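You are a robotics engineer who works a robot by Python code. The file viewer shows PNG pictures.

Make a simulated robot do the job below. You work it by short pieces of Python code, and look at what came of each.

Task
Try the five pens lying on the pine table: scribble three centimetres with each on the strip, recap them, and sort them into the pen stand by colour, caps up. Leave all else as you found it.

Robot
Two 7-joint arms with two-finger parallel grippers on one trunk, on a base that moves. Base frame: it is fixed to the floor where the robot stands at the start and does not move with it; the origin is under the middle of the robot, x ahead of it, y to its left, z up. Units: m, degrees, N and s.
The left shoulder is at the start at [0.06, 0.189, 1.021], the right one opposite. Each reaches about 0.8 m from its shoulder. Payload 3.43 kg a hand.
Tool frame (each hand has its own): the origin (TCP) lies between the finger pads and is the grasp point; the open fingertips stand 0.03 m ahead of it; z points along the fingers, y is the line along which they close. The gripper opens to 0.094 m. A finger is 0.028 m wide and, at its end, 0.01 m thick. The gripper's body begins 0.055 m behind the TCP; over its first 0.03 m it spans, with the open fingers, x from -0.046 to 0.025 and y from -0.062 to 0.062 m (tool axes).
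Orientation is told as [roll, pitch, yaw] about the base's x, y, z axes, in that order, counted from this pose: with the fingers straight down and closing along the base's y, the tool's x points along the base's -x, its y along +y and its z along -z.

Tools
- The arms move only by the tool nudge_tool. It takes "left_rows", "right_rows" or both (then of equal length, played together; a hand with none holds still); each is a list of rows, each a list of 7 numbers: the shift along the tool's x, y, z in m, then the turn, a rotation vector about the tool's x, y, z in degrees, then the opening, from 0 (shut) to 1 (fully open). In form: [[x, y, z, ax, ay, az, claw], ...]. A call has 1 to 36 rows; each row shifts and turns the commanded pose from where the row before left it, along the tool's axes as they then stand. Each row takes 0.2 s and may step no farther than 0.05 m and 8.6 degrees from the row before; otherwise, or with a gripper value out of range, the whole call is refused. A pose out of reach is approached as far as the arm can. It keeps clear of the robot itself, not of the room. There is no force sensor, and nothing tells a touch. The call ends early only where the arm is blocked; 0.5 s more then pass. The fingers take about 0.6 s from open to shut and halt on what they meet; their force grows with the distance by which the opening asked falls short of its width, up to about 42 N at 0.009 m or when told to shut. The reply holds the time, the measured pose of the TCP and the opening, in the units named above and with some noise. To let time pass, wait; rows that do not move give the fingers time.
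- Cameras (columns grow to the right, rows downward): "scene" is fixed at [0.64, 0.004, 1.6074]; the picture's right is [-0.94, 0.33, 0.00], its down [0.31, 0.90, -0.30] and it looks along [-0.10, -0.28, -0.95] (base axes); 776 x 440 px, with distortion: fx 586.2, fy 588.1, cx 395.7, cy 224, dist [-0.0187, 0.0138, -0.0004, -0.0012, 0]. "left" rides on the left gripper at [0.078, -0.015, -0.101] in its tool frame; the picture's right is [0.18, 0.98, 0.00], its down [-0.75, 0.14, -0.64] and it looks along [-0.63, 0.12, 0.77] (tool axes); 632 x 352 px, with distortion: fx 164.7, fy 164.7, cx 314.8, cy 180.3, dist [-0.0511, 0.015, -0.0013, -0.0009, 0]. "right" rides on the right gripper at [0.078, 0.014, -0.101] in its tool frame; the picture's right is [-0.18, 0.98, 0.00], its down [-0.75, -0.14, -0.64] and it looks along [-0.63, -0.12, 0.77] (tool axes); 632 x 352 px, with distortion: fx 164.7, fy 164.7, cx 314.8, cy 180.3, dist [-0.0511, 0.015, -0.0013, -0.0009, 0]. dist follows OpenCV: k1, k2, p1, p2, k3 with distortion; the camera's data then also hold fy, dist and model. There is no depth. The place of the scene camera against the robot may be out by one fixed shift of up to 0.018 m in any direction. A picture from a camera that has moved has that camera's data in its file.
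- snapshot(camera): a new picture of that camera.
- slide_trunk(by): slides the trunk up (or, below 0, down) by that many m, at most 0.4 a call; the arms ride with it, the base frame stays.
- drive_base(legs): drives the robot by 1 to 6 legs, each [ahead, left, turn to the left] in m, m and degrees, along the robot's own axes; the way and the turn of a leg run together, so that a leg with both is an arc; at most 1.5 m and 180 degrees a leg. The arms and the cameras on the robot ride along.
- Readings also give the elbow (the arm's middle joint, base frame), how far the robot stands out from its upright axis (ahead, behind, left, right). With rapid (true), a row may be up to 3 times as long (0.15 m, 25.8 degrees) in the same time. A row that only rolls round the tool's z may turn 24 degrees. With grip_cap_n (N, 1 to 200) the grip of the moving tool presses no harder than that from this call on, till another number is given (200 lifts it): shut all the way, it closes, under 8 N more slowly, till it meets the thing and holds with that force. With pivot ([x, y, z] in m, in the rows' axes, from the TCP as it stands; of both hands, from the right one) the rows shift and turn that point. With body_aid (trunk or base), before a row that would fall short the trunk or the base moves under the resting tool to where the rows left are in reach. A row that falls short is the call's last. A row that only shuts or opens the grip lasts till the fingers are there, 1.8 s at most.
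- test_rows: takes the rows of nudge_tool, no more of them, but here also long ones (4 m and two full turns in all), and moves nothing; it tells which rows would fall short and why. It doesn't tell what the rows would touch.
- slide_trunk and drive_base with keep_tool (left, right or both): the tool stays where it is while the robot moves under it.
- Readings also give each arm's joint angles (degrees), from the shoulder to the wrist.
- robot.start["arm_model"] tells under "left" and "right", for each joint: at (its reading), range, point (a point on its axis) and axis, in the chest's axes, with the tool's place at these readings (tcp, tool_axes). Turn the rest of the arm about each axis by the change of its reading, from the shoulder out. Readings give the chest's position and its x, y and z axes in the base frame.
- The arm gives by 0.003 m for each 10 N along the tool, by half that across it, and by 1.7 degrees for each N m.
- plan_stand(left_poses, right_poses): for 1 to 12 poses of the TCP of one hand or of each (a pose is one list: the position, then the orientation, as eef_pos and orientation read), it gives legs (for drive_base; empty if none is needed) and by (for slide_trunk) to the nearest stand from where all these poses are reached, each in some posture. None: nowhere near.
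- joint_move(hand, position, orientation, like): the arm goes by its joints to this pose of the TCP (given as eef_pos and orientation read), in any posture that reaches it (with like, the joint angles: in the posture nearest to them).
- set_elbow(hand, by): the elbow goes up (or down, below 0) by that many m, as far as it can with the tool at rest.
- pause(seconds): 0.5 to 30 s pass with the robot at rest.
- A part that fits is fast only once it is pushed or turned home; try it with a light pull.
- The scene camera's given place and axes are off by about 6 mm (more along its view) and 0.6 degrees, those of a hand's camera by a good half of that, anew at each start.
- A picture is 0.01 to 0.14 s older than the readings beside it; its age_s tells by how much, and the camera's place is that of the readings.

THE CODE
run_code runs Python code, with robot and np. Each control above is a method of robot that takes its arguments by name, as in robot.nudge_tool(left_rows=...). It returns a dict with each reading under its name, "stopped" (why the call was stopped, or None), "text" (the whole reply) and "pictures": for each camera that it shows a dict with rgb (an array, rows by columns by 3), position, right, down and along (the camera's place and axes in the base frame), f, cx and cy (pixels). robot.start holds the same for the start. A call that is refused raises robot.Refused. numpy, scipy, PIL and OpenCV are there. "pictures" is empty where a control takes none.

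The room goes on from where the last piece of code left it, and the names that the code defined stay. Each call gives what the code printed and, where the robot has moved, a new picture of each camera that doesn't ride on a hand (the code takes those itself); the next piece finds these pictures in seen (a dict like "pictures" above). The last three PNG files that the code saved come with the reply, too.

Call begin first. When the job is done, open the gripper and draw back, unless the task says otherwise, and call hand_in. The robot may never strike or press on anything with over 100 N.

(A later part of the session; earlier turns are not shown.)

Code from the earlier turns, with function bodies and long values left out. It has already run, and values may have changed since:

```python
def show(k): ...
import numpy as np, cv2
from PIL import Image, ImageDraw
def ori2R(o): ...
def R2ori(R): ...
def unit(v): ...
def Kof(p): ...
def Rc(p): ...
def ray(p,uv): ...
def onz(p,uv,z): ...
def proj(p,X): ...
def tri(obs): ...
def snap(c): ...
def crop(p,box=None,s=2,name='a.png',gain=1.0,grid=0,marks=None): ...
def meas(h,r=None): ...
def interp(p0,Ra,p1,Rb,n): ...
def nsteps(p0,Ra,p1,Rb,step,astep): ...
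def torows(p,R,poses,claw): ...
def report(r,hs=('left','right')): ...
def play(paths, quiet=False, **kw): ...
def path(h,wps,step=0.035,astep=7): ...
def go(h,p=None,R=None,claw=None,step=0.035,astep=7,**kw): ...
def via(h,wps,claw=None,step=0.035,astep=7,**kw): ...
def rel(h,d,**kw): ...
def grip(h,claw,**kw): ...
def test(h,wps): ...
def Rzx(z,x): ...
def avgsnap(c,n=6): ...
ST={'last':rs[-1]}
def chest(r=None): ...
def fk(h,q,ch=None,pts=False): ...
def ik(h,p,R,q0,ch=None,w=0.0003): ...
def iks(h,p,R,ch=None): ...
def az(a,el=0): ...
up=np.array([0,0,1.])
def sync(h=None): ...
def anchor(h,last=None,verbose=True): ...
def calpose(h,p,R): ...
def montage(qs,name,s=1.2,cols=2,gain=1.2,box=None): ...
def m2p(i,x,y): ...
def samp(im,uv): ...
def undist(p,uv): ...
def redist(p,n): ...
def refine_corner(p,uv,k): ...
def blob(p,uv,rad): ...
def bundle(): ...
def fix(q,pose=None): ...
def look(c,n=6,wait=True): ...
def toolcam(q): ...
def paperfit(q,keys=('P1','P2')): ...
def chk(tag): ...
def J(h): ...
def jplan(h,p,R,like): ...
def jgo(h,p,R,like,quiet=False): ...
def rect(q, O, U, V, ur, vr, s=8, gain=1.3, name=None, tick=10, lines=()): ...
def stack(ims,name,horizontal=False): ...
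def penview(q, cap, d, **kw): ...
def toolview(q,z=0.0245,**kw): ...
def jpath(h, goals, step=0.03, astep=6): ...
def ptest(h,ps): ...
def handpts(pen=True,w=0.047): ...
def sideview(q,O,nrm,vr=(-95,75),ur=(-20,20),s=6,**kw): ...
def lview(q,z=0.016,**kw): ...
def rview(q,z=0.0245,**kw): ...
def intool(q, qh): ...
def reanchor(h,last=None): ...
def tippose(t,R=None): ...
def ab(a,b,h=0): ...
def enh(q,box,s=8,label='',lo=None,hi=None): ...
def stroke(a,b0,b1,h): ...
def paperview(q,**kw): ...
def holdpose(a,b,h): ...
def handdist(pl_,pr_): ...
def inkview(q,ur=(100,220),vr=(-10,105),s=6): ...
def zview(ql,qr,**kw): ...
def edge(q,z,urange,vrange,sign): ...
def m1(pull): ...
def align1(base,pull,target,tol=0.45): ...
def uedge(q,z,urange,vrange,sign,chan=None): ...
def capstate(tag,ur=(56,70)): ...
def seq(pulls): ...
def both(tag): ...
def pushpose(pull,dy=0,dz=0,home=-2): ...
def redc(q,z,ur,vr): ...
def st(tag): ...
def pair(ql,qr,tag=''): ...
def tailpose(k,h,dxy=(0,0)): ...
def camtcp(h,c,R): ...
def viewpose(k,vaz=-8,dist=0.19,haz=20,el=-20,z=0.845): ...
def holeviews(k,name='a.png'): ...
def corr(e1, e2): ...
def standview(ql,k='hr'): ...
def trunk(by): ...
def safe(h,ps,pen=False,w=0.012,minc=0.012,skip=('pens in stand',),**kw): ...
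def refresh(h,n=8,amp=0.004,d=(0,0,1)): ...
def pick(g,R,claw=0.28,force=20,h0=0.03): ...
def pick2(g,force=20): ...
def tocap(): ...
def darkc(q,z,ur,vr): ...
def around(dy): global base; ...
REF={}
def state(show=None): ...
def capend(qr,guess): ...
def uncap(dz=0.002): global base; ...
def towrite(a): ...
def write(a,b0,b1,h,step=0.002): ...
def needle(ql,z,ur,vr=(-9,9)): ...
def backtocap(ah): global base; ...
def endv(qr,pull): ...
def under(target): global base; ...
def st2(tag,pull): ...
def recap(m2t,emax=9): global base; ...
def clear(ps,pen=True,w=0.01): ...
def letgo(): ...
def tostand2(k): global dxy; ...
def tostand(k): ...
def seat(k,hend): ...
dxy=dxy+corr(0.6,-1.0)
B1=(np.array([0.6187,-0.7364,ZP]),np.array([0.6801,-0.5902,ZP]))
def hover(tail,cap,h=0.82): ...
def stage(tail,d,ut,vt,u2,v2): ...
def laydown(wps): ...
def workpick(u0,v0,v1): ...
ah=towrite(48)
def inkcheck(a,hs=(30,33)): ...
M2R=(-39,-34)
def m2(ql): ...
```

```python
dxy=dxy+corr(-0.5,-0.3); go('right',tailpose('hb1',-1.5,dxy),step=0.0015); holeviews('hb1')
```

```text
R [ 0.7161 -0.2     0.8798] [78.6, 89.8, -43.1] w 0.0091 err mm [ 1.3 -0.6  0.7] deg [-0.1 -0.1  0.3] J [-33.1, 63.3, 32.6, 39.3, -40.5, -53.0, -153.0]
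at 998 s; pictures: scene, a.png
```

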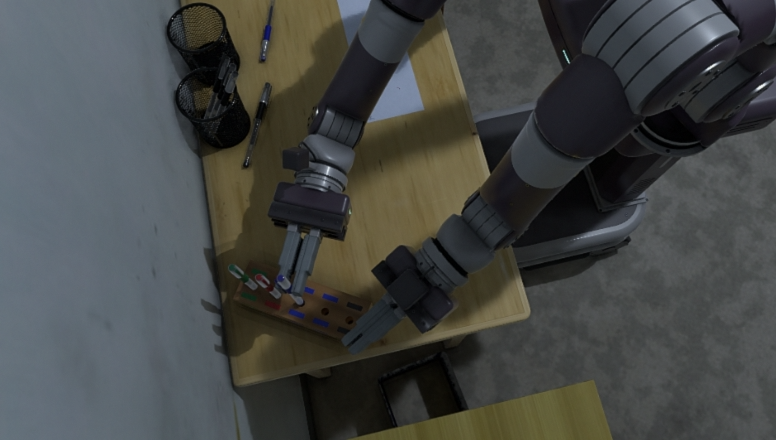

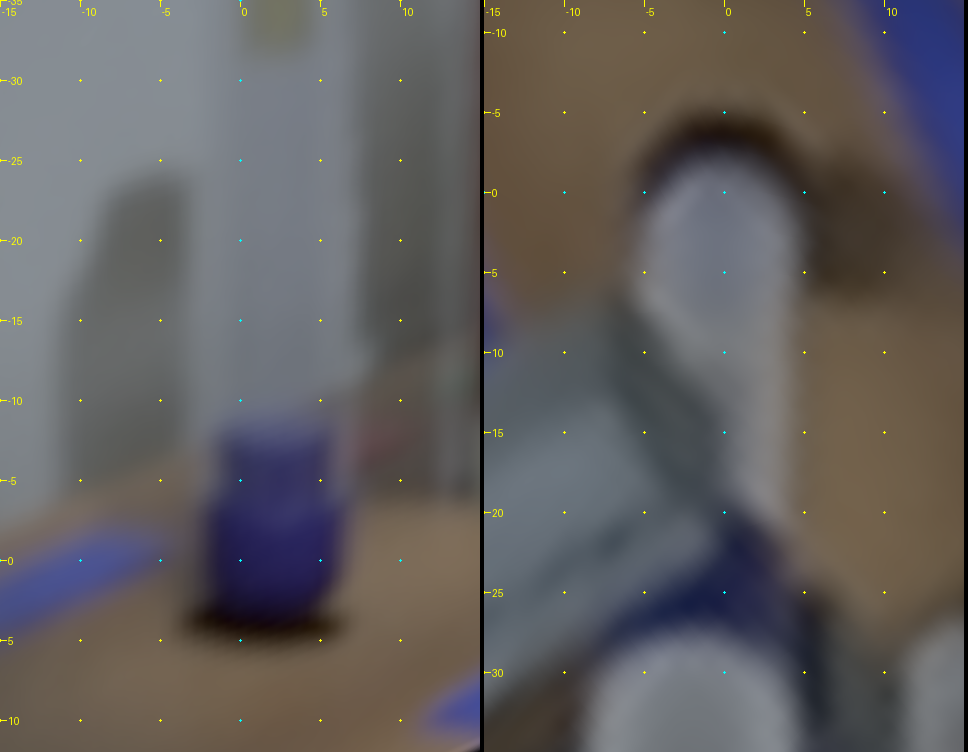

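```python
dxy=dxy+corr(0.6,-0.1); go('right',tailpose('hb1',-8,dxy),step=0.001); holeviews('hb1')
qr=look('right'); print('end',capend(qr,60))
```

```text
R [ 0.7142 -0.1985  0.8735] [84.2, 89.7, -37.4] w 0.0091 err mm [-0.4  0.3  0.9] deg [-0.2 -0.2  0.4] J [-33.3, 64.3, 32.5, 38.7, -40.0, -53.1, -153.6]
end 60.53
at 1000 s; pictures: scene, a.png
```

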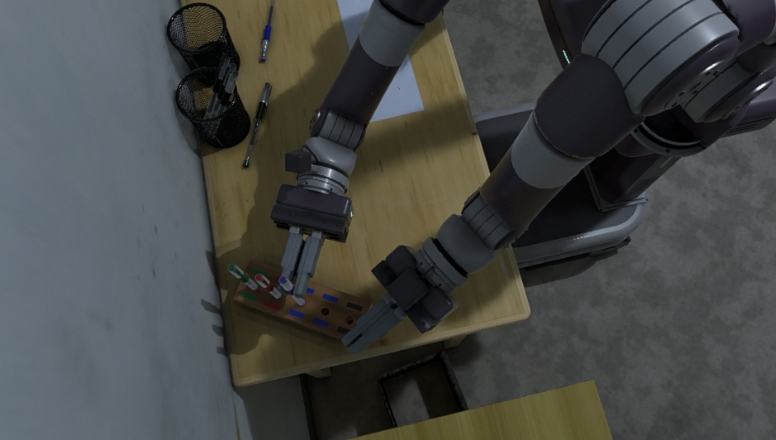

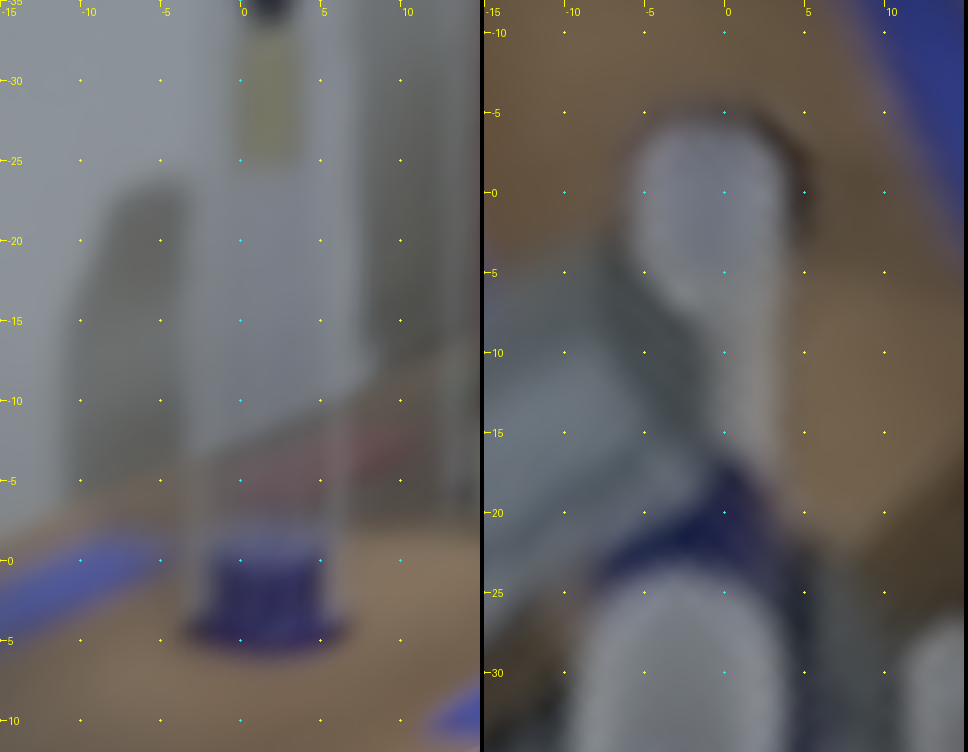

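```python
dxy=dxy+corr(0.4,-1.0); seat('hb1',-33)
ps=jpath('right',[[-18,12,50,100,0,-65,-40],[-8,10,28,112,0,20,-10],([0.56,-0.70,0.88],ori2R([0,0,-7]),[10,30,25,90,0,35,-10])]); safe('right',ps)
refresh('right',6,0.003)
d=hover(*B1)
```

```text
R [ 0.7147 -0.1975  0.849 ] [82.3, 89.7, -39.2] w 0.0091 err mm [-0.9  1.   1.4] deg [-0.2 -0.2  0.5] J [-33.3, 69.6, 30.8, 35.5, -39.9, -53.4, -153.7]
R [ 0.7148 -0.1973  0.8494] [59.3, 89.8, -62.3] w 0.0174 err mm [-0.8  1.2  1.8] deg [-0.2 -0.1  0.4] J [-33.3, 69.5, 30.7, 35.5, -39.9, -53.3, -153.6]
every row is in reach {'table': 0.066, 'wall': 0.116, 'cups': 0.072, 'stand': 0.057, 'pens in stand': 0.035} hands 0.202
R [ 0.6189 -0.3805  0.9522] [49.4, 89.7, -72.5] w 0.0174 err mm [-1.1 -0.5  2.2] deg [-0.3 -0.1  0.1] J [-14.2, 18.8, 58.3, 76.8, -53.0, -73.5, -159.6]
chest 1.0286 -> [0.112, -0.4117, 1.0955]
L [ 0.5233 -0.0473  1.0409] [-0.5, -80.0, -34.0] w 0.0023 err mm [3.3 2.7 2.5] deg [-0.1  0.   0.5] J [67.1, 10.6, 50.1, 91.7, -99.6, -83.7, 27.6]
R [ 0.6196 -0.3807  1.0209] [59.1, 89.8, -62.5] w 0.0174 err mm [-0.4 -0.7  2.5] deg [-0.2 -0.1  0.4] J [-14.1, 18.7, 58.2, 77.1, -53.2, -73.7, -159.6]
jpath 43 [ 7. 32. 25. 88.  0. 35. -6.] tcp [ 0.513 -0.7    0.88 ] [ 0.656 -0.383  1.03 ] cam min z 0.949
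every row is in reach {'table': 0.103, 'wall': 0.121, 'cups': 0.073, 'stand': 0.266, 'pens in stand': 0.21} hands 0.282
R [ 0.5617 -0.699   0.8828] [0.1, 0.1, -6.9] w 0.0174 err mm [1.7 1.  2.8] deg [0.1 0.1 0.1] J [6.8, 30.3, 27.7, 86.4, 0.2, 35.6, -6.1]
anchor right 6 mm [ 0.42 -1.17  3.27] sd [0.46 0.89 0.75] deg [-0.014 -0.116  0.2  ]
every row is in reach {'table': 0.043, 'wall': 0.081, 'cups': 0.039, 'stand': 0.415, 'pens in stand': 0.426} hands 0.542
R [ 0.6402 -0.691   0.8188] [0.2, 0.1, 67.4] w 0.0221 err mm [ 1.4 -2.5 -1.2] deg [-0.   0.2  0.2] J [3.5, 53.3, 20.8, 63.8, 0.1, 42.2, -77.0]
anchor right 8 mm [-0.1  -0.32 -0.72] sd [0.75 0.64 0.77] deg [0.015 0.197 0.181]
{'table': -0.002, 'wall': 0.081, 'cups': 0.026, 'stand': 0.408, 'pens in stand': 0.433}
at 1040 s; pictures: scene, b.png, a.png
```

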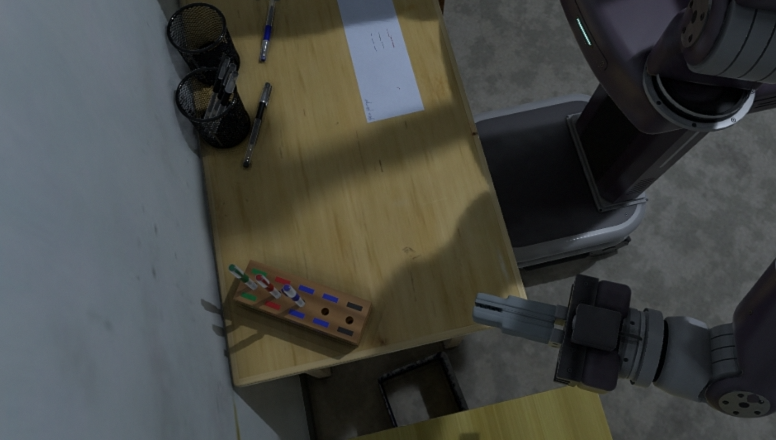

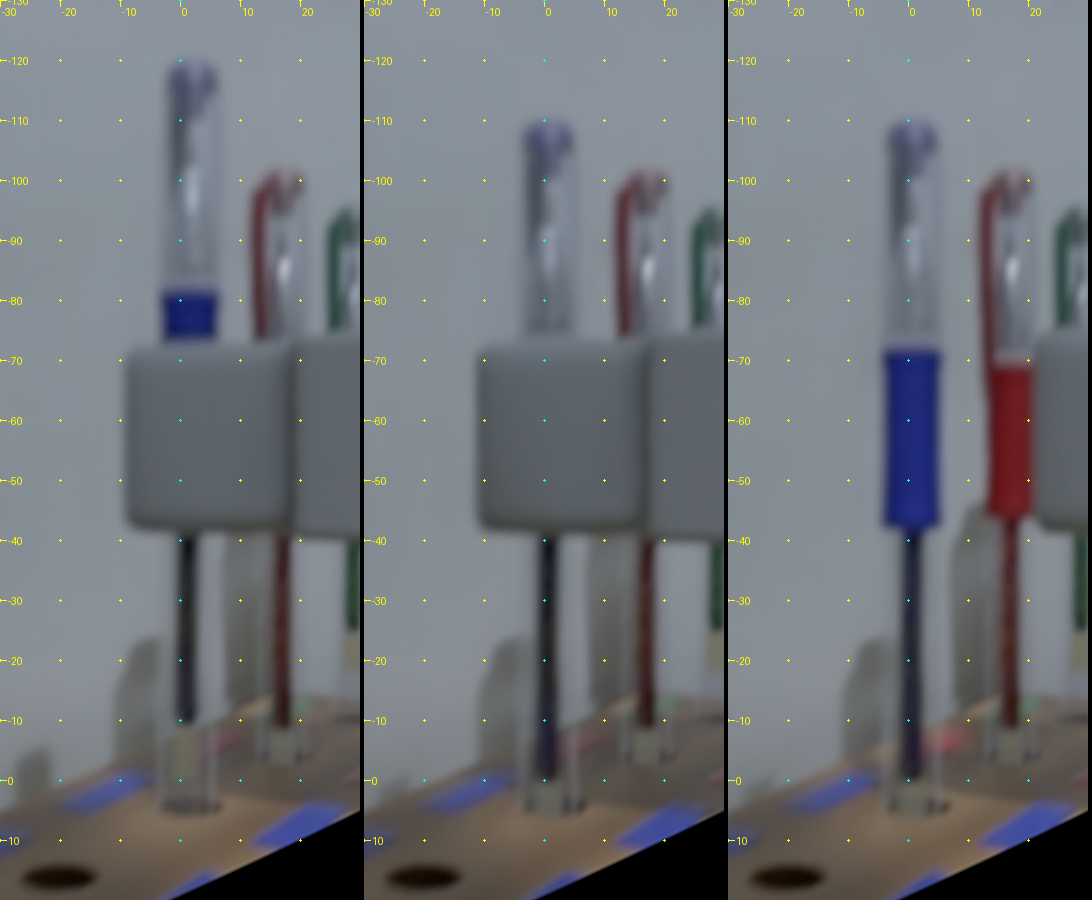

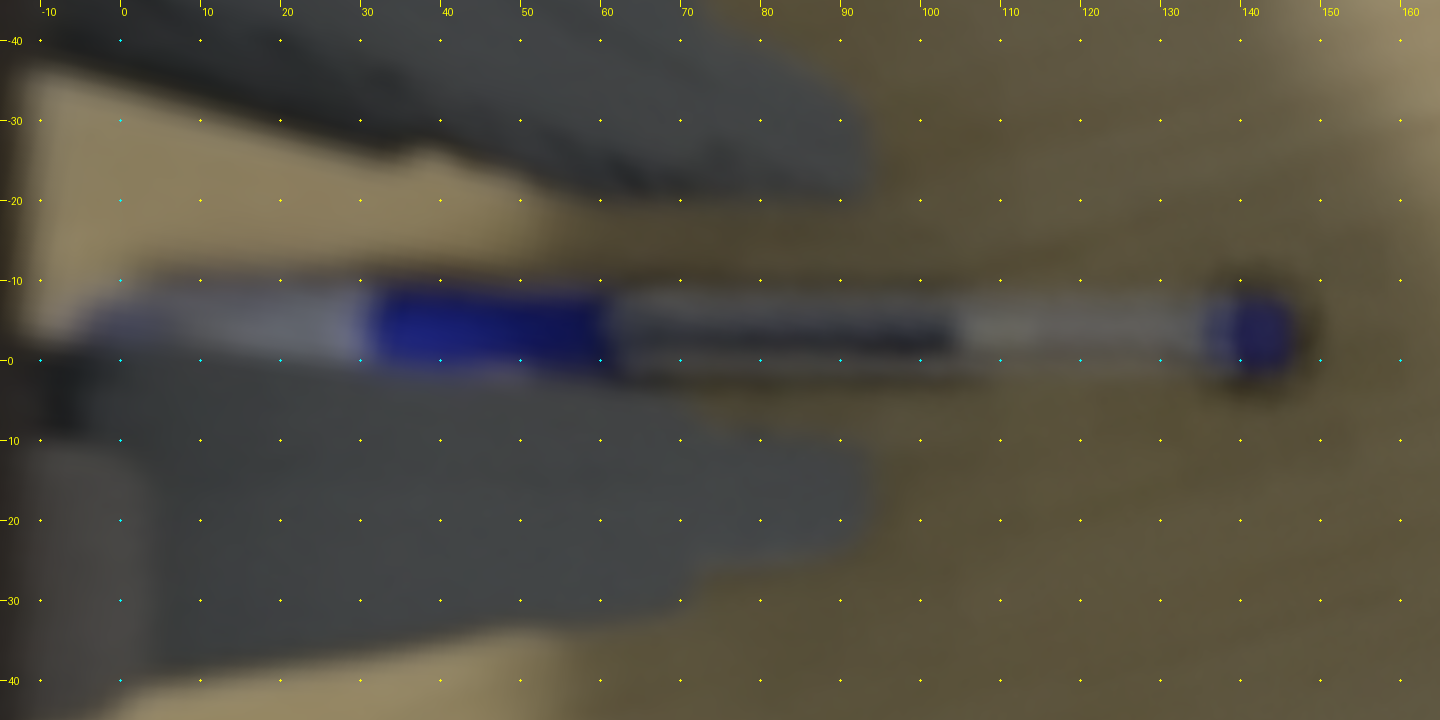

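```python
stage(B1[0],d,147.5,-3.1,45,-3.8)
laydown([([0.55,-0.68,0.86],None),([0.50,-0.55,0.87],Rzx(-up,az(165)))])
```

```text
R [ 0.642  -0.6884  0.7759] [0.0, 0.0, 66.6] w 0.0221 err mm [-0.6  0.  -0.1] deg [-0.   0.  -0.2] J [3.3, 59.1, 21.4, 60.6, -0.2, 38.8, -75.8]
R [ 0.6408 -0.6884  0.7766] [0.1, 0.0, 66.6] w 0.0077 err mm [-1.8  0.   0.6] deg [ 0.   0.1 -0.2] J [3.4, 59.1, 21.3, 60.5, -0.1, 39.1, -76.0]
every row is in reach {'table': 0.012, 'wall': 0.1, 'cups': 0.047, 'stand': 0.118, 'pens in stand': 0.159} hands 0.112
R [ 0.5104 -0.2752  0.7887] [-0.1, -0.3, -96.2] w 0.0077 err mm [ 0.1  1.3 -0.5] deg [-0.3  0.1 -0.2] J [-48.7, 55.5, 23.0, 63.1, -0.1, 38.6, 138.9]
R [ 0.5123 -0.2746  0.7768] [-0.1, -0.1, -96.2] w 0.0077 err mm [ 2.   1.9 -0.4] deg [-0.1  0.1 -0.2] J [-48.7, 57.4, 22.9, 61.8, 0.0, 38.0, 138.8]
every row is in reach {'table': 0.035, 'wall': 0.246, 'cups': 0.188, 'stand': 0.143, 'pens in stand': 0.164} hands 0.113
R [ 0.5076 -0.2995  0.8098] [-0.1, 0.2, 83.9] w 0.0205 err mm [-0.2  0.9 -2. ] deg [-0.2 -0.1 -0.1] J [-46.8, 48.5, 25.5, 69.3, -0.2, 36.8, -43.0]
anchor right 8 mm [ 0.27  1.2  -0.63] sd [0.94 0.91 0.83] deg [-0.298  0.032 -0.1  ]
at 1071 s; pictures: scene, b.png, a.png
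```

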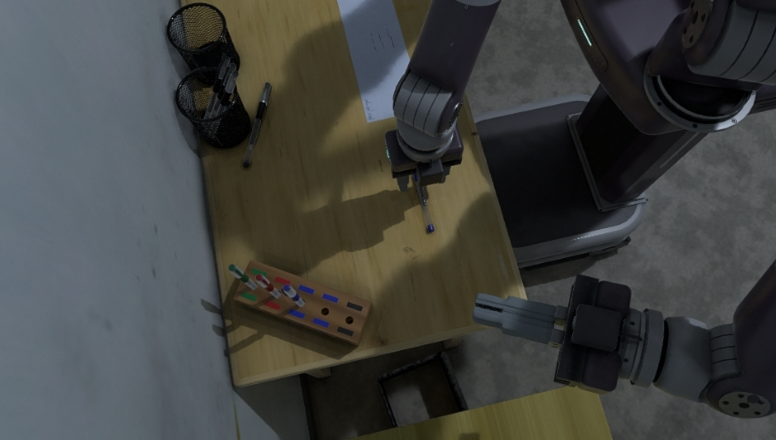

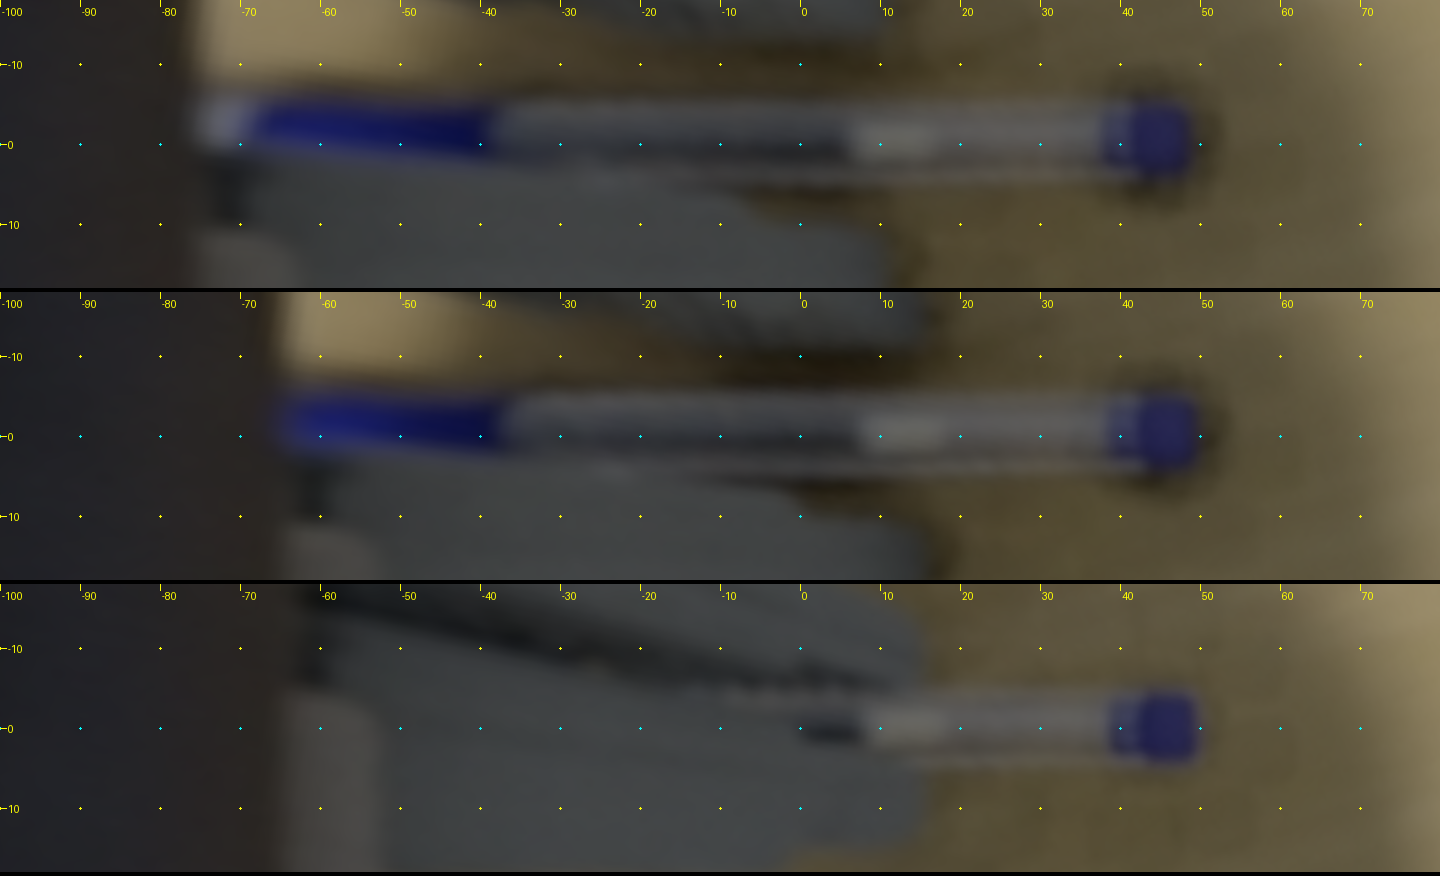

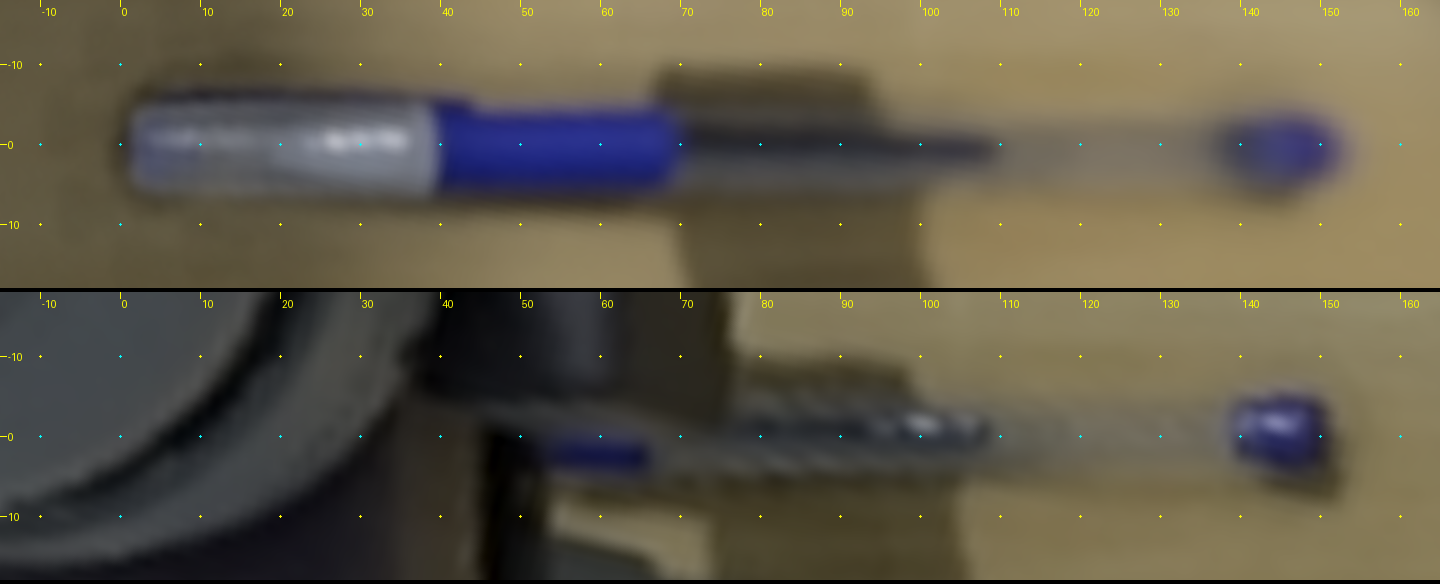

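```python
qc=workpick(1.3,0.5,0.5)
assert 0.0085<ST['last']['right_grip_width']<0.0102
ql,qr=tocap()
```

```text
R [ 0.5059 -0.3117  0.774 ] [0.0, -0.2, 83.7] w 0.0227 err mm [-1.2  0.9 -0.7] deg [ 0.2 -0.  -0.3] J [-45.6, 51.7, 27.5, 68.6, 0.2, 32.0, -44.5]
R [ 0.5055 -0.3118  0.7741] [0.1, -0.1, 83.8] w 0.0098 err mm [-1.6  0.8 -0.6] deg [ 0.1  0.1 -0.2] J [-45.5, 51.7, 27.5, 68.6, 0.5, 32.0, -44.8]
R [ 0.5057 -0.3118  0.7741] [0.0, -0.1, 83.8] w 0.0093 err mm [-1.4  0.8 -0.6] deg [ 0.1 -0.  -0.2] J [-45.6, 51.6, 27.5, 68.6, 0.4, 32.0, -44.6]
R [ 0.5073 -0.3107  0.8048] [0.1, -0.1, 83.8] w 0.0092 err mm [0.2 1.9 0.1] deg [ 0.1  0.1 -0.2] J [-45.5, 47.5, 27.0, 70.9, 0.4, 34.4, -44.7]
jpath 26 [-10.  32.  25. 118. -46. -87.   3.] tcp [ 0.492 -0.503  0.931] [ 0.62  -0.408  1.02 ] cam min z 0.918
every row is in reach {'table': 0.145, 'wall': 0.141, 'cups': 0.082, 'stand': 0.237, 'pens in stand': 0.244} hands 0.266
R [ 0.5742 -0.4305  1.0206] [-91.6, -89.9, 141.5] w 0.0092 err mm [-0.1 -1.7  0.6] deg [-0.1 -0.1 -0.1] J [-9.8, 11.0, 58.7, 96.2, -47.0, -80.4, 10.1]
every row is in reach {'table': 0.105, 'wall': 0.238, 'cups': 0.178, 'stand': 0.171, 'pens in stand': 0.186} hands 0.025
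L [ 0.5511 -0.3621  0.9617] [-61.3, -89.9, 11.3] w 0.037 err mm [0.3 1.2 4.7] deg [-0.   0.1  0. ] J [12.7, 15.2, 68.0, 98.3, -56.7, -90.8, -1.2]
anchor left 6 mm [4.08 2.02 2.6 ] sd [0.4 0.8 1.1] deg [-0.029  0.181 -0.117]
anchor right 6 mm [-0.25 -1.77 -0.3 ] sd [0.77 0.45 0.72] deg [ 0.374 -0.219 -0.167]
at 1104 s; pictures: scene, b.png, a.png
```

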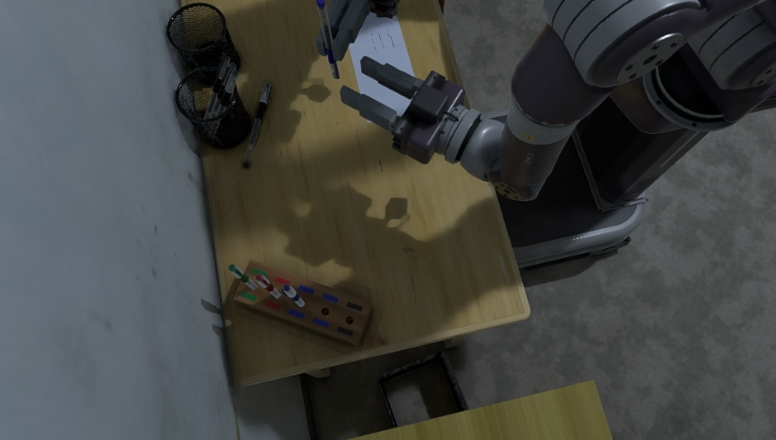

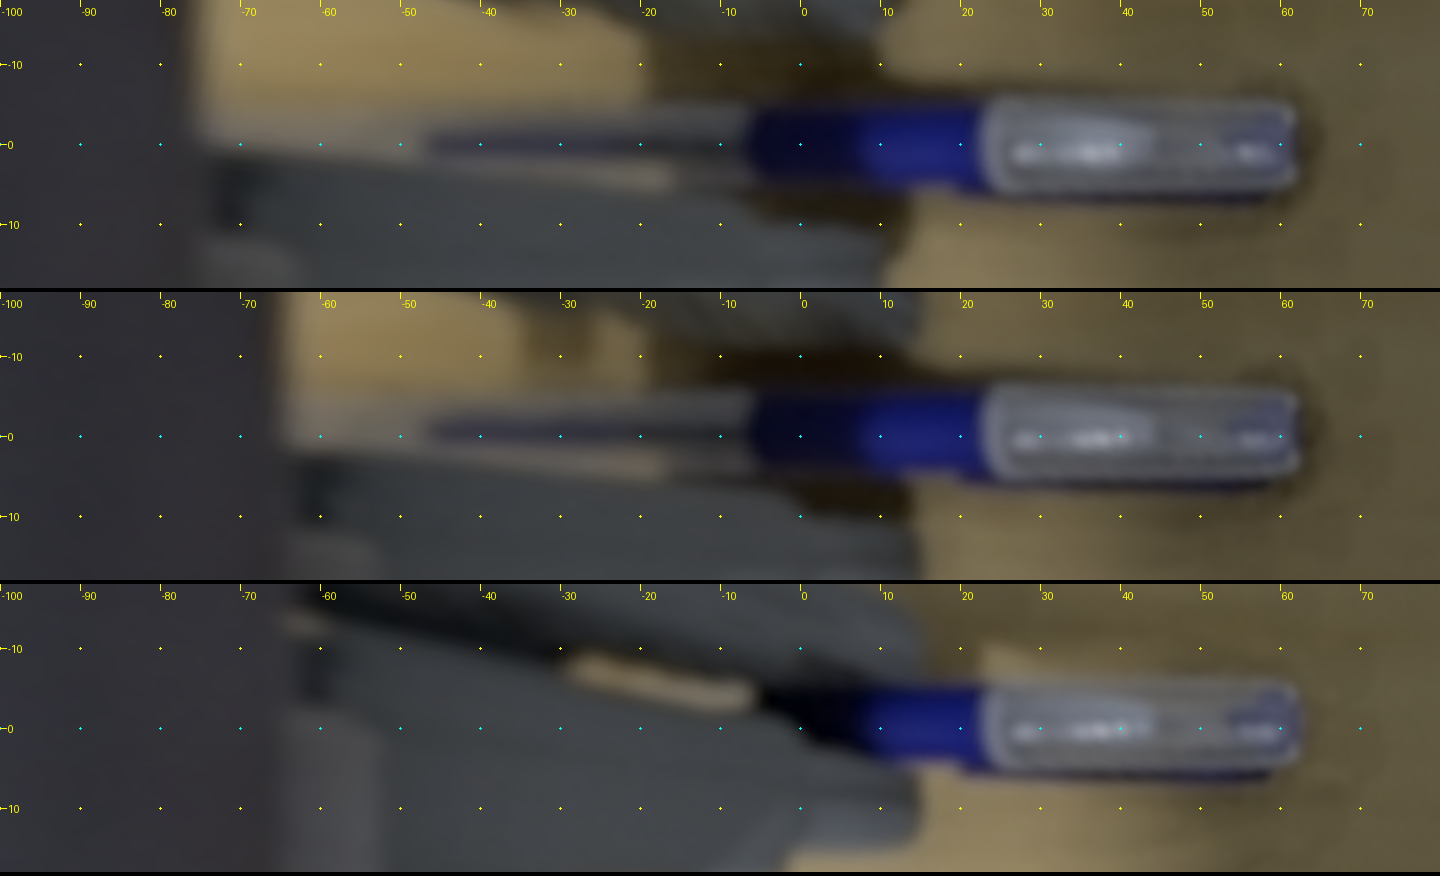

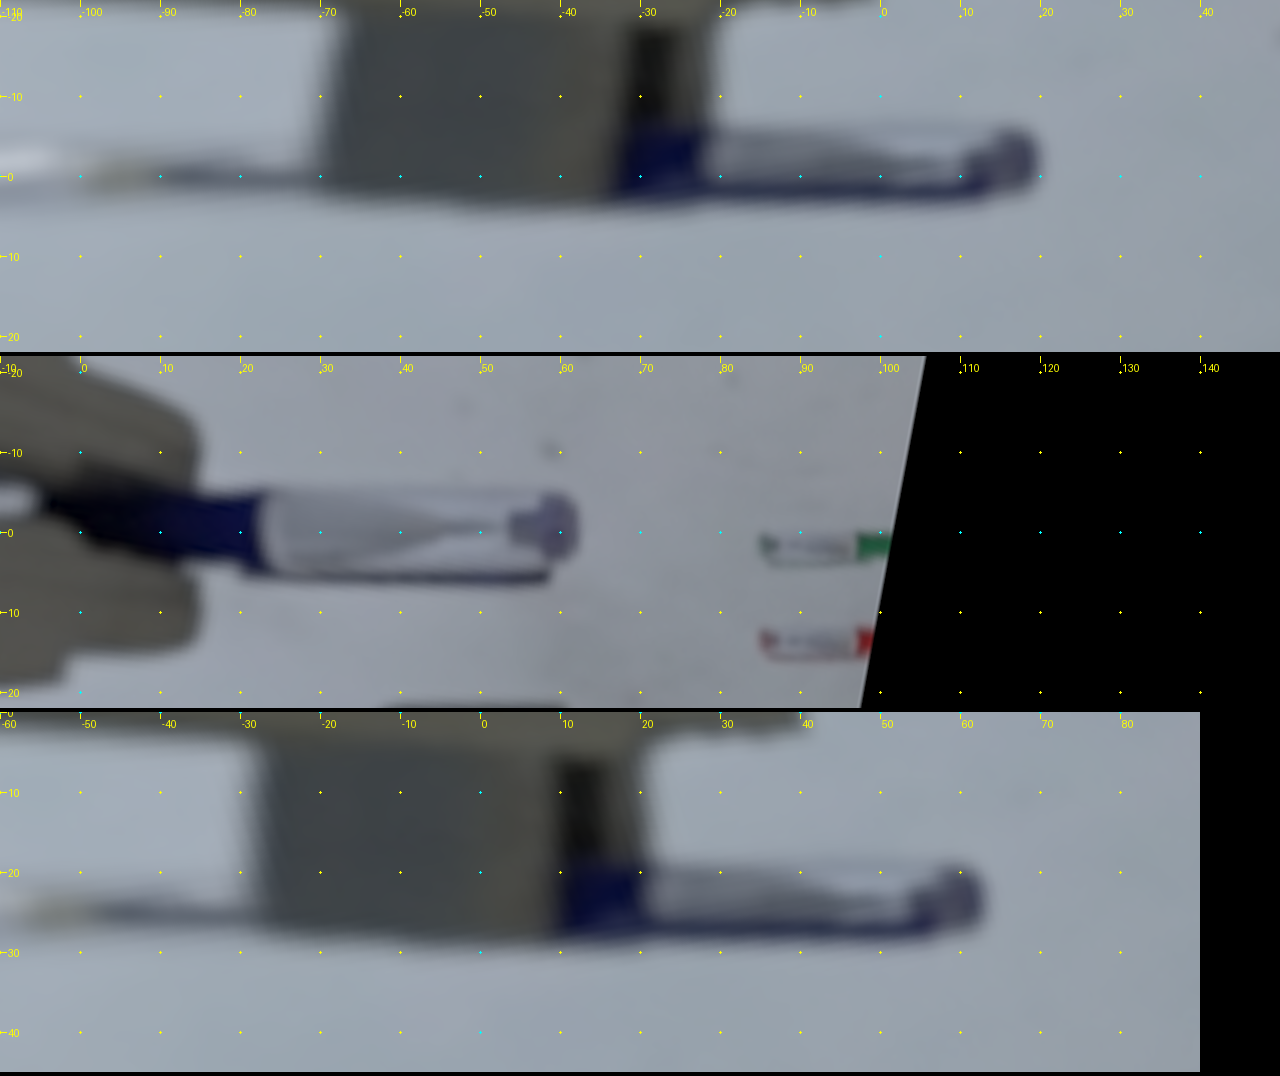

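```python
ql,qr=around(-1.0); Image.open('a.png').save('c.png')
ce=uedge(ql,.018,(14,26),(-3,2),1); print('cap end in left',ce)
uncap((20.8-ce)/1000)
```

```text
m1 -14.32 cap in left [16.24 -0.46]
m1 -12.67 cap in left [16.66 -0.52]
cap end in left 19.44
L [ 0.5795 -0.3961  0.958 ] [2.3, -89.8, -52.0] w 0.0101 err mm [ 1.1  0.9 -0.4] deg [0.2 0.1 0.3] J [4.1, 18.6, 65.9, 94.0, -47.6, -88.9, 1.1]
ref {'end': 62.3, 'm1': -12.65, 'm2': 4.7} [17.254 -0.221] [59.1681  0.0619]
L [ 0.578  -0.3962  0.9464] [59.4, -89.8, -109.0] w 0.0101 err mm [-0.4  0.8  0. ] deg [ 0.2 -0.1  0.4] J [4.0, 21.1, 66.7, 92.0, -47.6, -89.8, 0.0]
L [ 0.5775 -0.3968  0.929 ] [50.6, -89.8, -100.3] w 0.0101 err mm [-0.9  0.2  0.6] deg [ 0.2 -0.   0.3] J [4.2, 24.7, 67.4, 89.0, -47.7, -90.7, -1.0]
at 1115 s; pictures: scene, c.png, a.png, b.png
```

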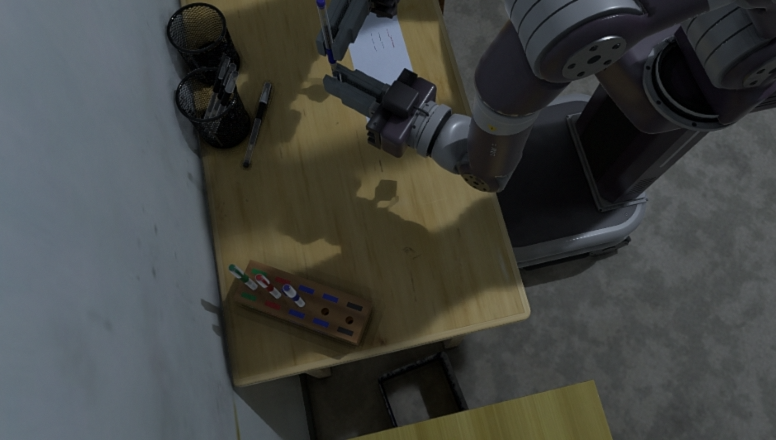

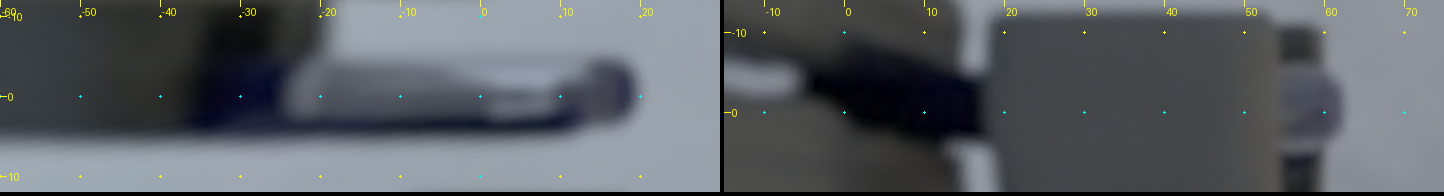

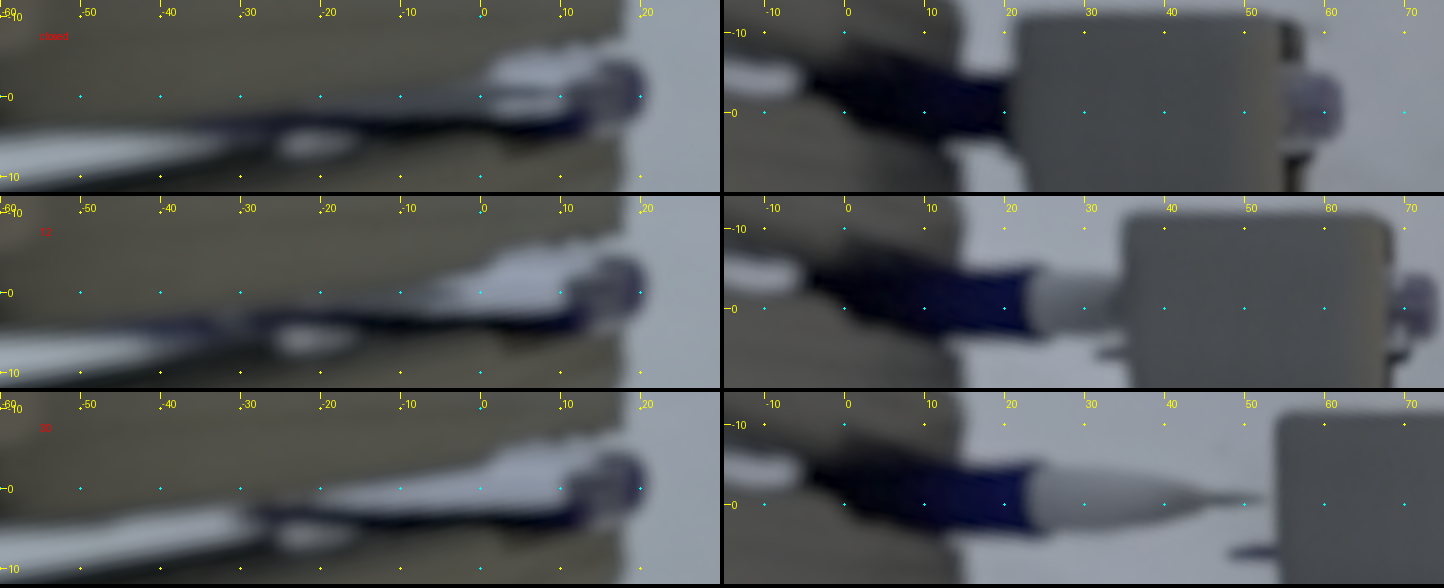

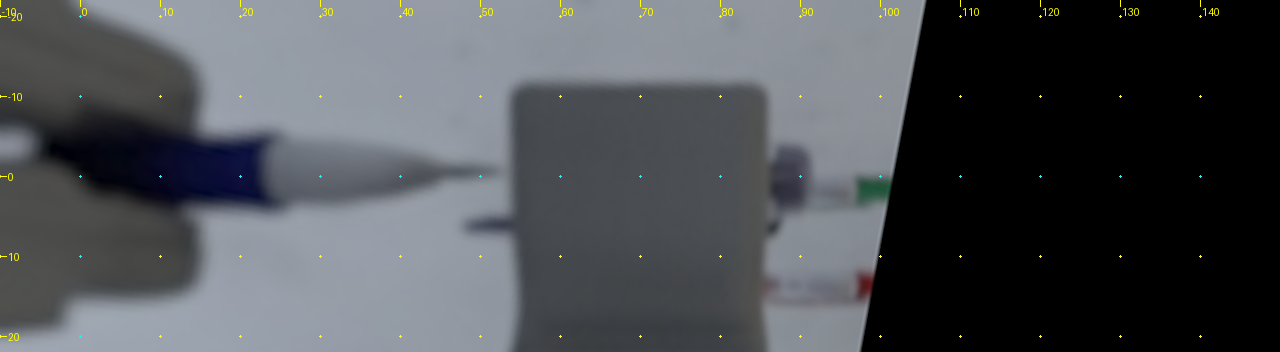

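```python
TIP=np.array([0.0533,-0.0004,0.0234])
ah=towrite(62)
write(62,134,172,-3.3); Image.open('a.png').save('c.png')
inkcheck(55)
```

```text
every row is in reach {'table': 0.028, 'wall': 0.214, 'cups': 0.124, 'stand': 0.293, 'pens in stand': 0.286} hands 0.128
R [ 0.5158 -0.6032  0.8397] [-0.4, -54.8, 25.1] w 0.0092 err mm [ 1.  -1.   0.6] deg [-0.3  0.1 -0.2] J [11.1, 18.0, 65.7, 101.1, -39.8, -58.6, -4.0]
every row is in reach {'table': 0.019, 'wall': 0.229, 'cups': 0.125, 'stand': 0.172, 'pens in stand': 0.176} hands 0.096
L [ 0.5213 -0.4473  0.7997] [0.3, -21.8, -99.8] w 0.0101 err mm [0.5 1.9 0.5] deg [ 0.1 -0.3  0.3] J [-16.2, 36.0, 37.2, 89.5, -117.8, -24.1, 43.6]
anchor left 6 mm [ 0.28  0.75 -0.47] sd [0.62 0.79 0.8 ] deg [ 0.146 -0.324  0.268]
anchor right 8 mm [-0.53  0.4   0.23] sd [0.74 0.78 0.64] deg [-0.117  0.014 -0.131]
hold 0 0.6
hold -2 -0.3
hold -4 -0.4
tip heights [-0.4, -1.0]
at 1152 s; pictures: scene, b.png, c.png, a.png
```

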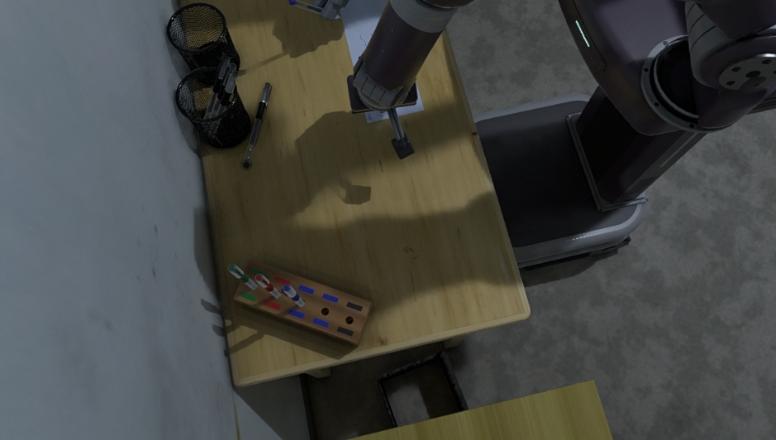

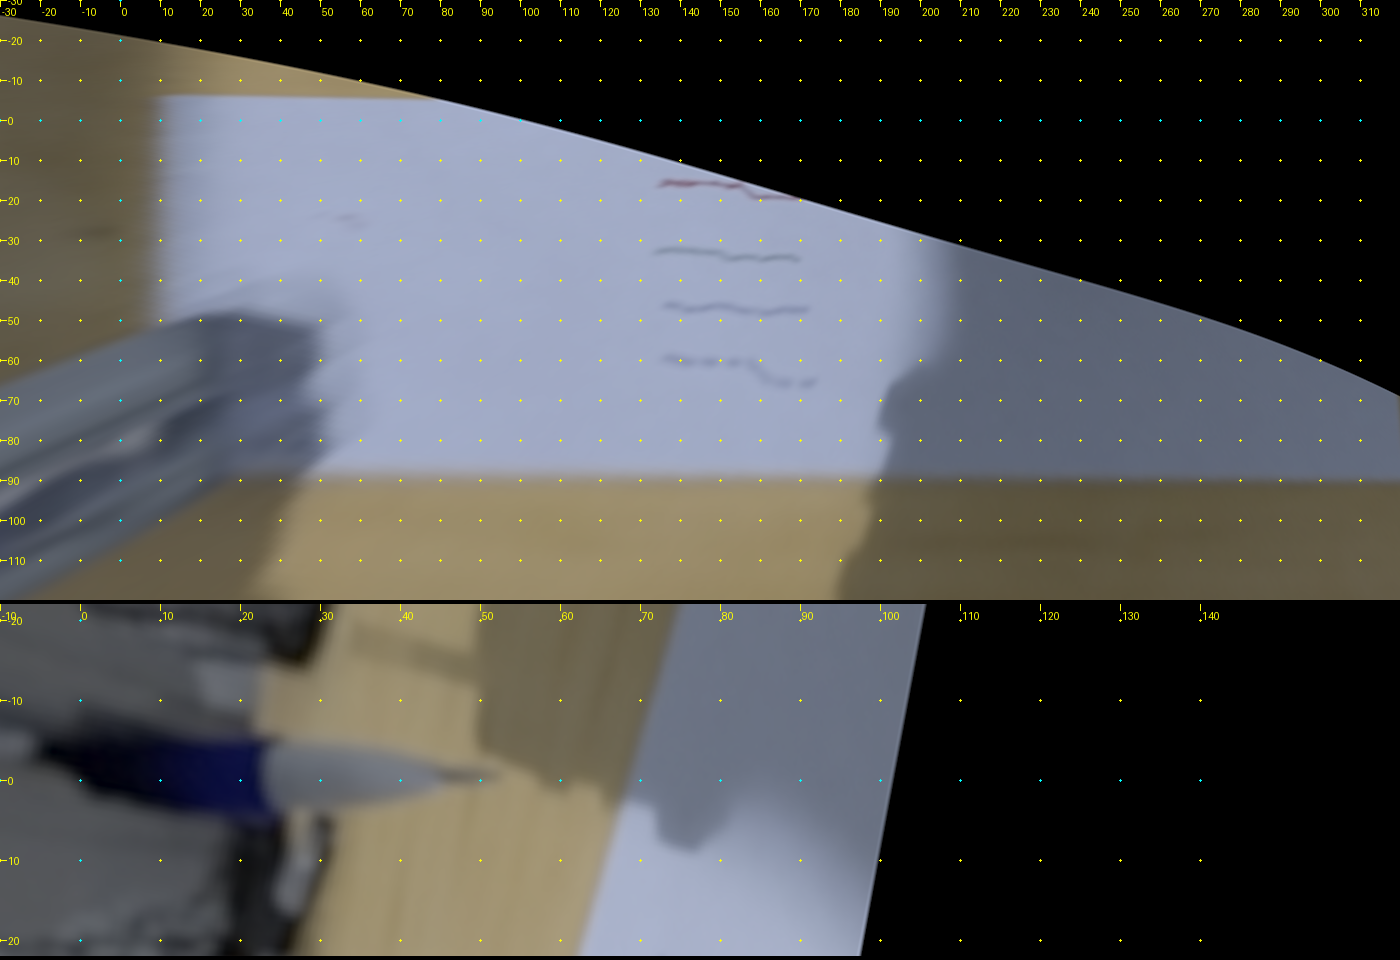

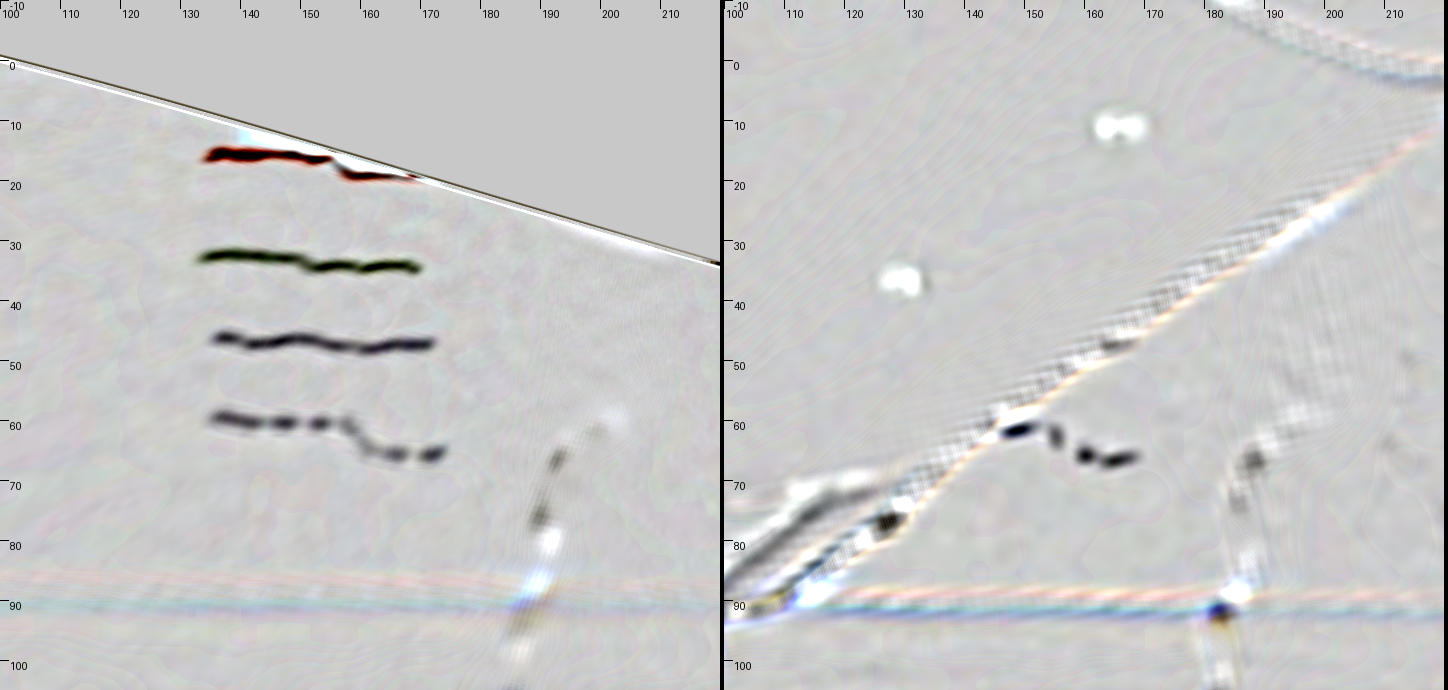

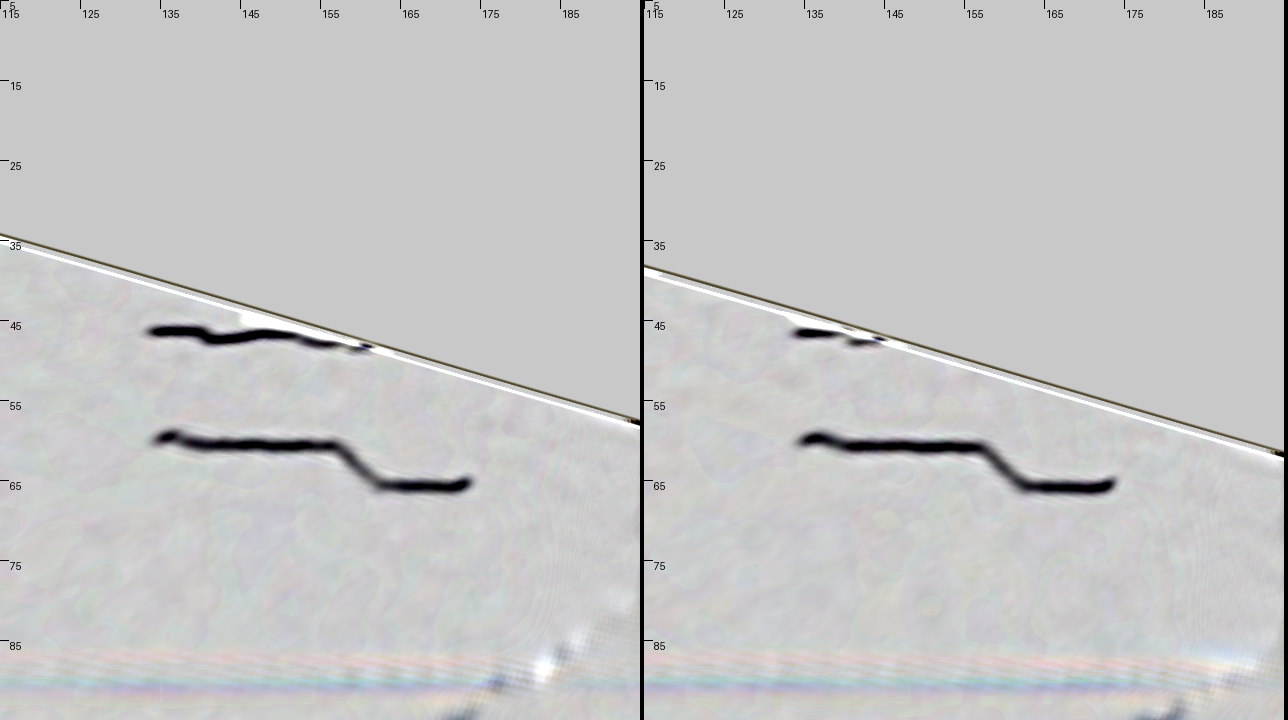

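```python
backtocap(ah); Image.open('a.png').save('b.png')
under(-12.5)
print('m2 ref',m2(REF['ql']))
```

```text
every row is in reach {'table': 0.043, 'wall': 0.229, 'cups': 0.126, 'stand': 0.172, 'pens in stand': 0.176} hands 0.099
L [ 0.5193 -0.2688  0.9996] [-95.9, -89.8, 45.9] w 0.0101 err mm [-0.7  1.2 -0.4] deg [-0.1  0.1 -0. ] J [37.6, 10.9, 58.6, 109.2, -81.7, -89.9, 1.4]
every row is in reach {'table': 0.051, 'wall': 0.192, 'cups': 0.112, 'stand': 0.288, 'pens in stand': 0.266} hands 0.108
R [ 0.5739 -0.4288  1.0195] [7.1, -89.6, 42.9] w 0.0092 err mm [-0.4 -0.  -0.5] deg [-0.3  0.3 -0. ] J [-10.3, 12.1, 57.1, 97.1, -46.5, -80.2, 9.9]
anchor left 6 mm [-0.38  1.52  0.21] sd [1.22 1.15 1.  ] deg [-0.11   0.102 -0.1  ]
anchor right 6 mm [0.56 0.78 0.3 ] sd [0.63 0.98 0.77] deg [-0.233  0.283 -0.083]
needle y 0.99
needle y -0.34
  m1 -12.6
  m1 -12.61
end (94.45, -0.86) then (91.17, 0.39) -11.68 home (62.3, -0.52) 0.0101
m2 ref 4.7
at 1183 s; pictures: scene, b.png, a.png
```

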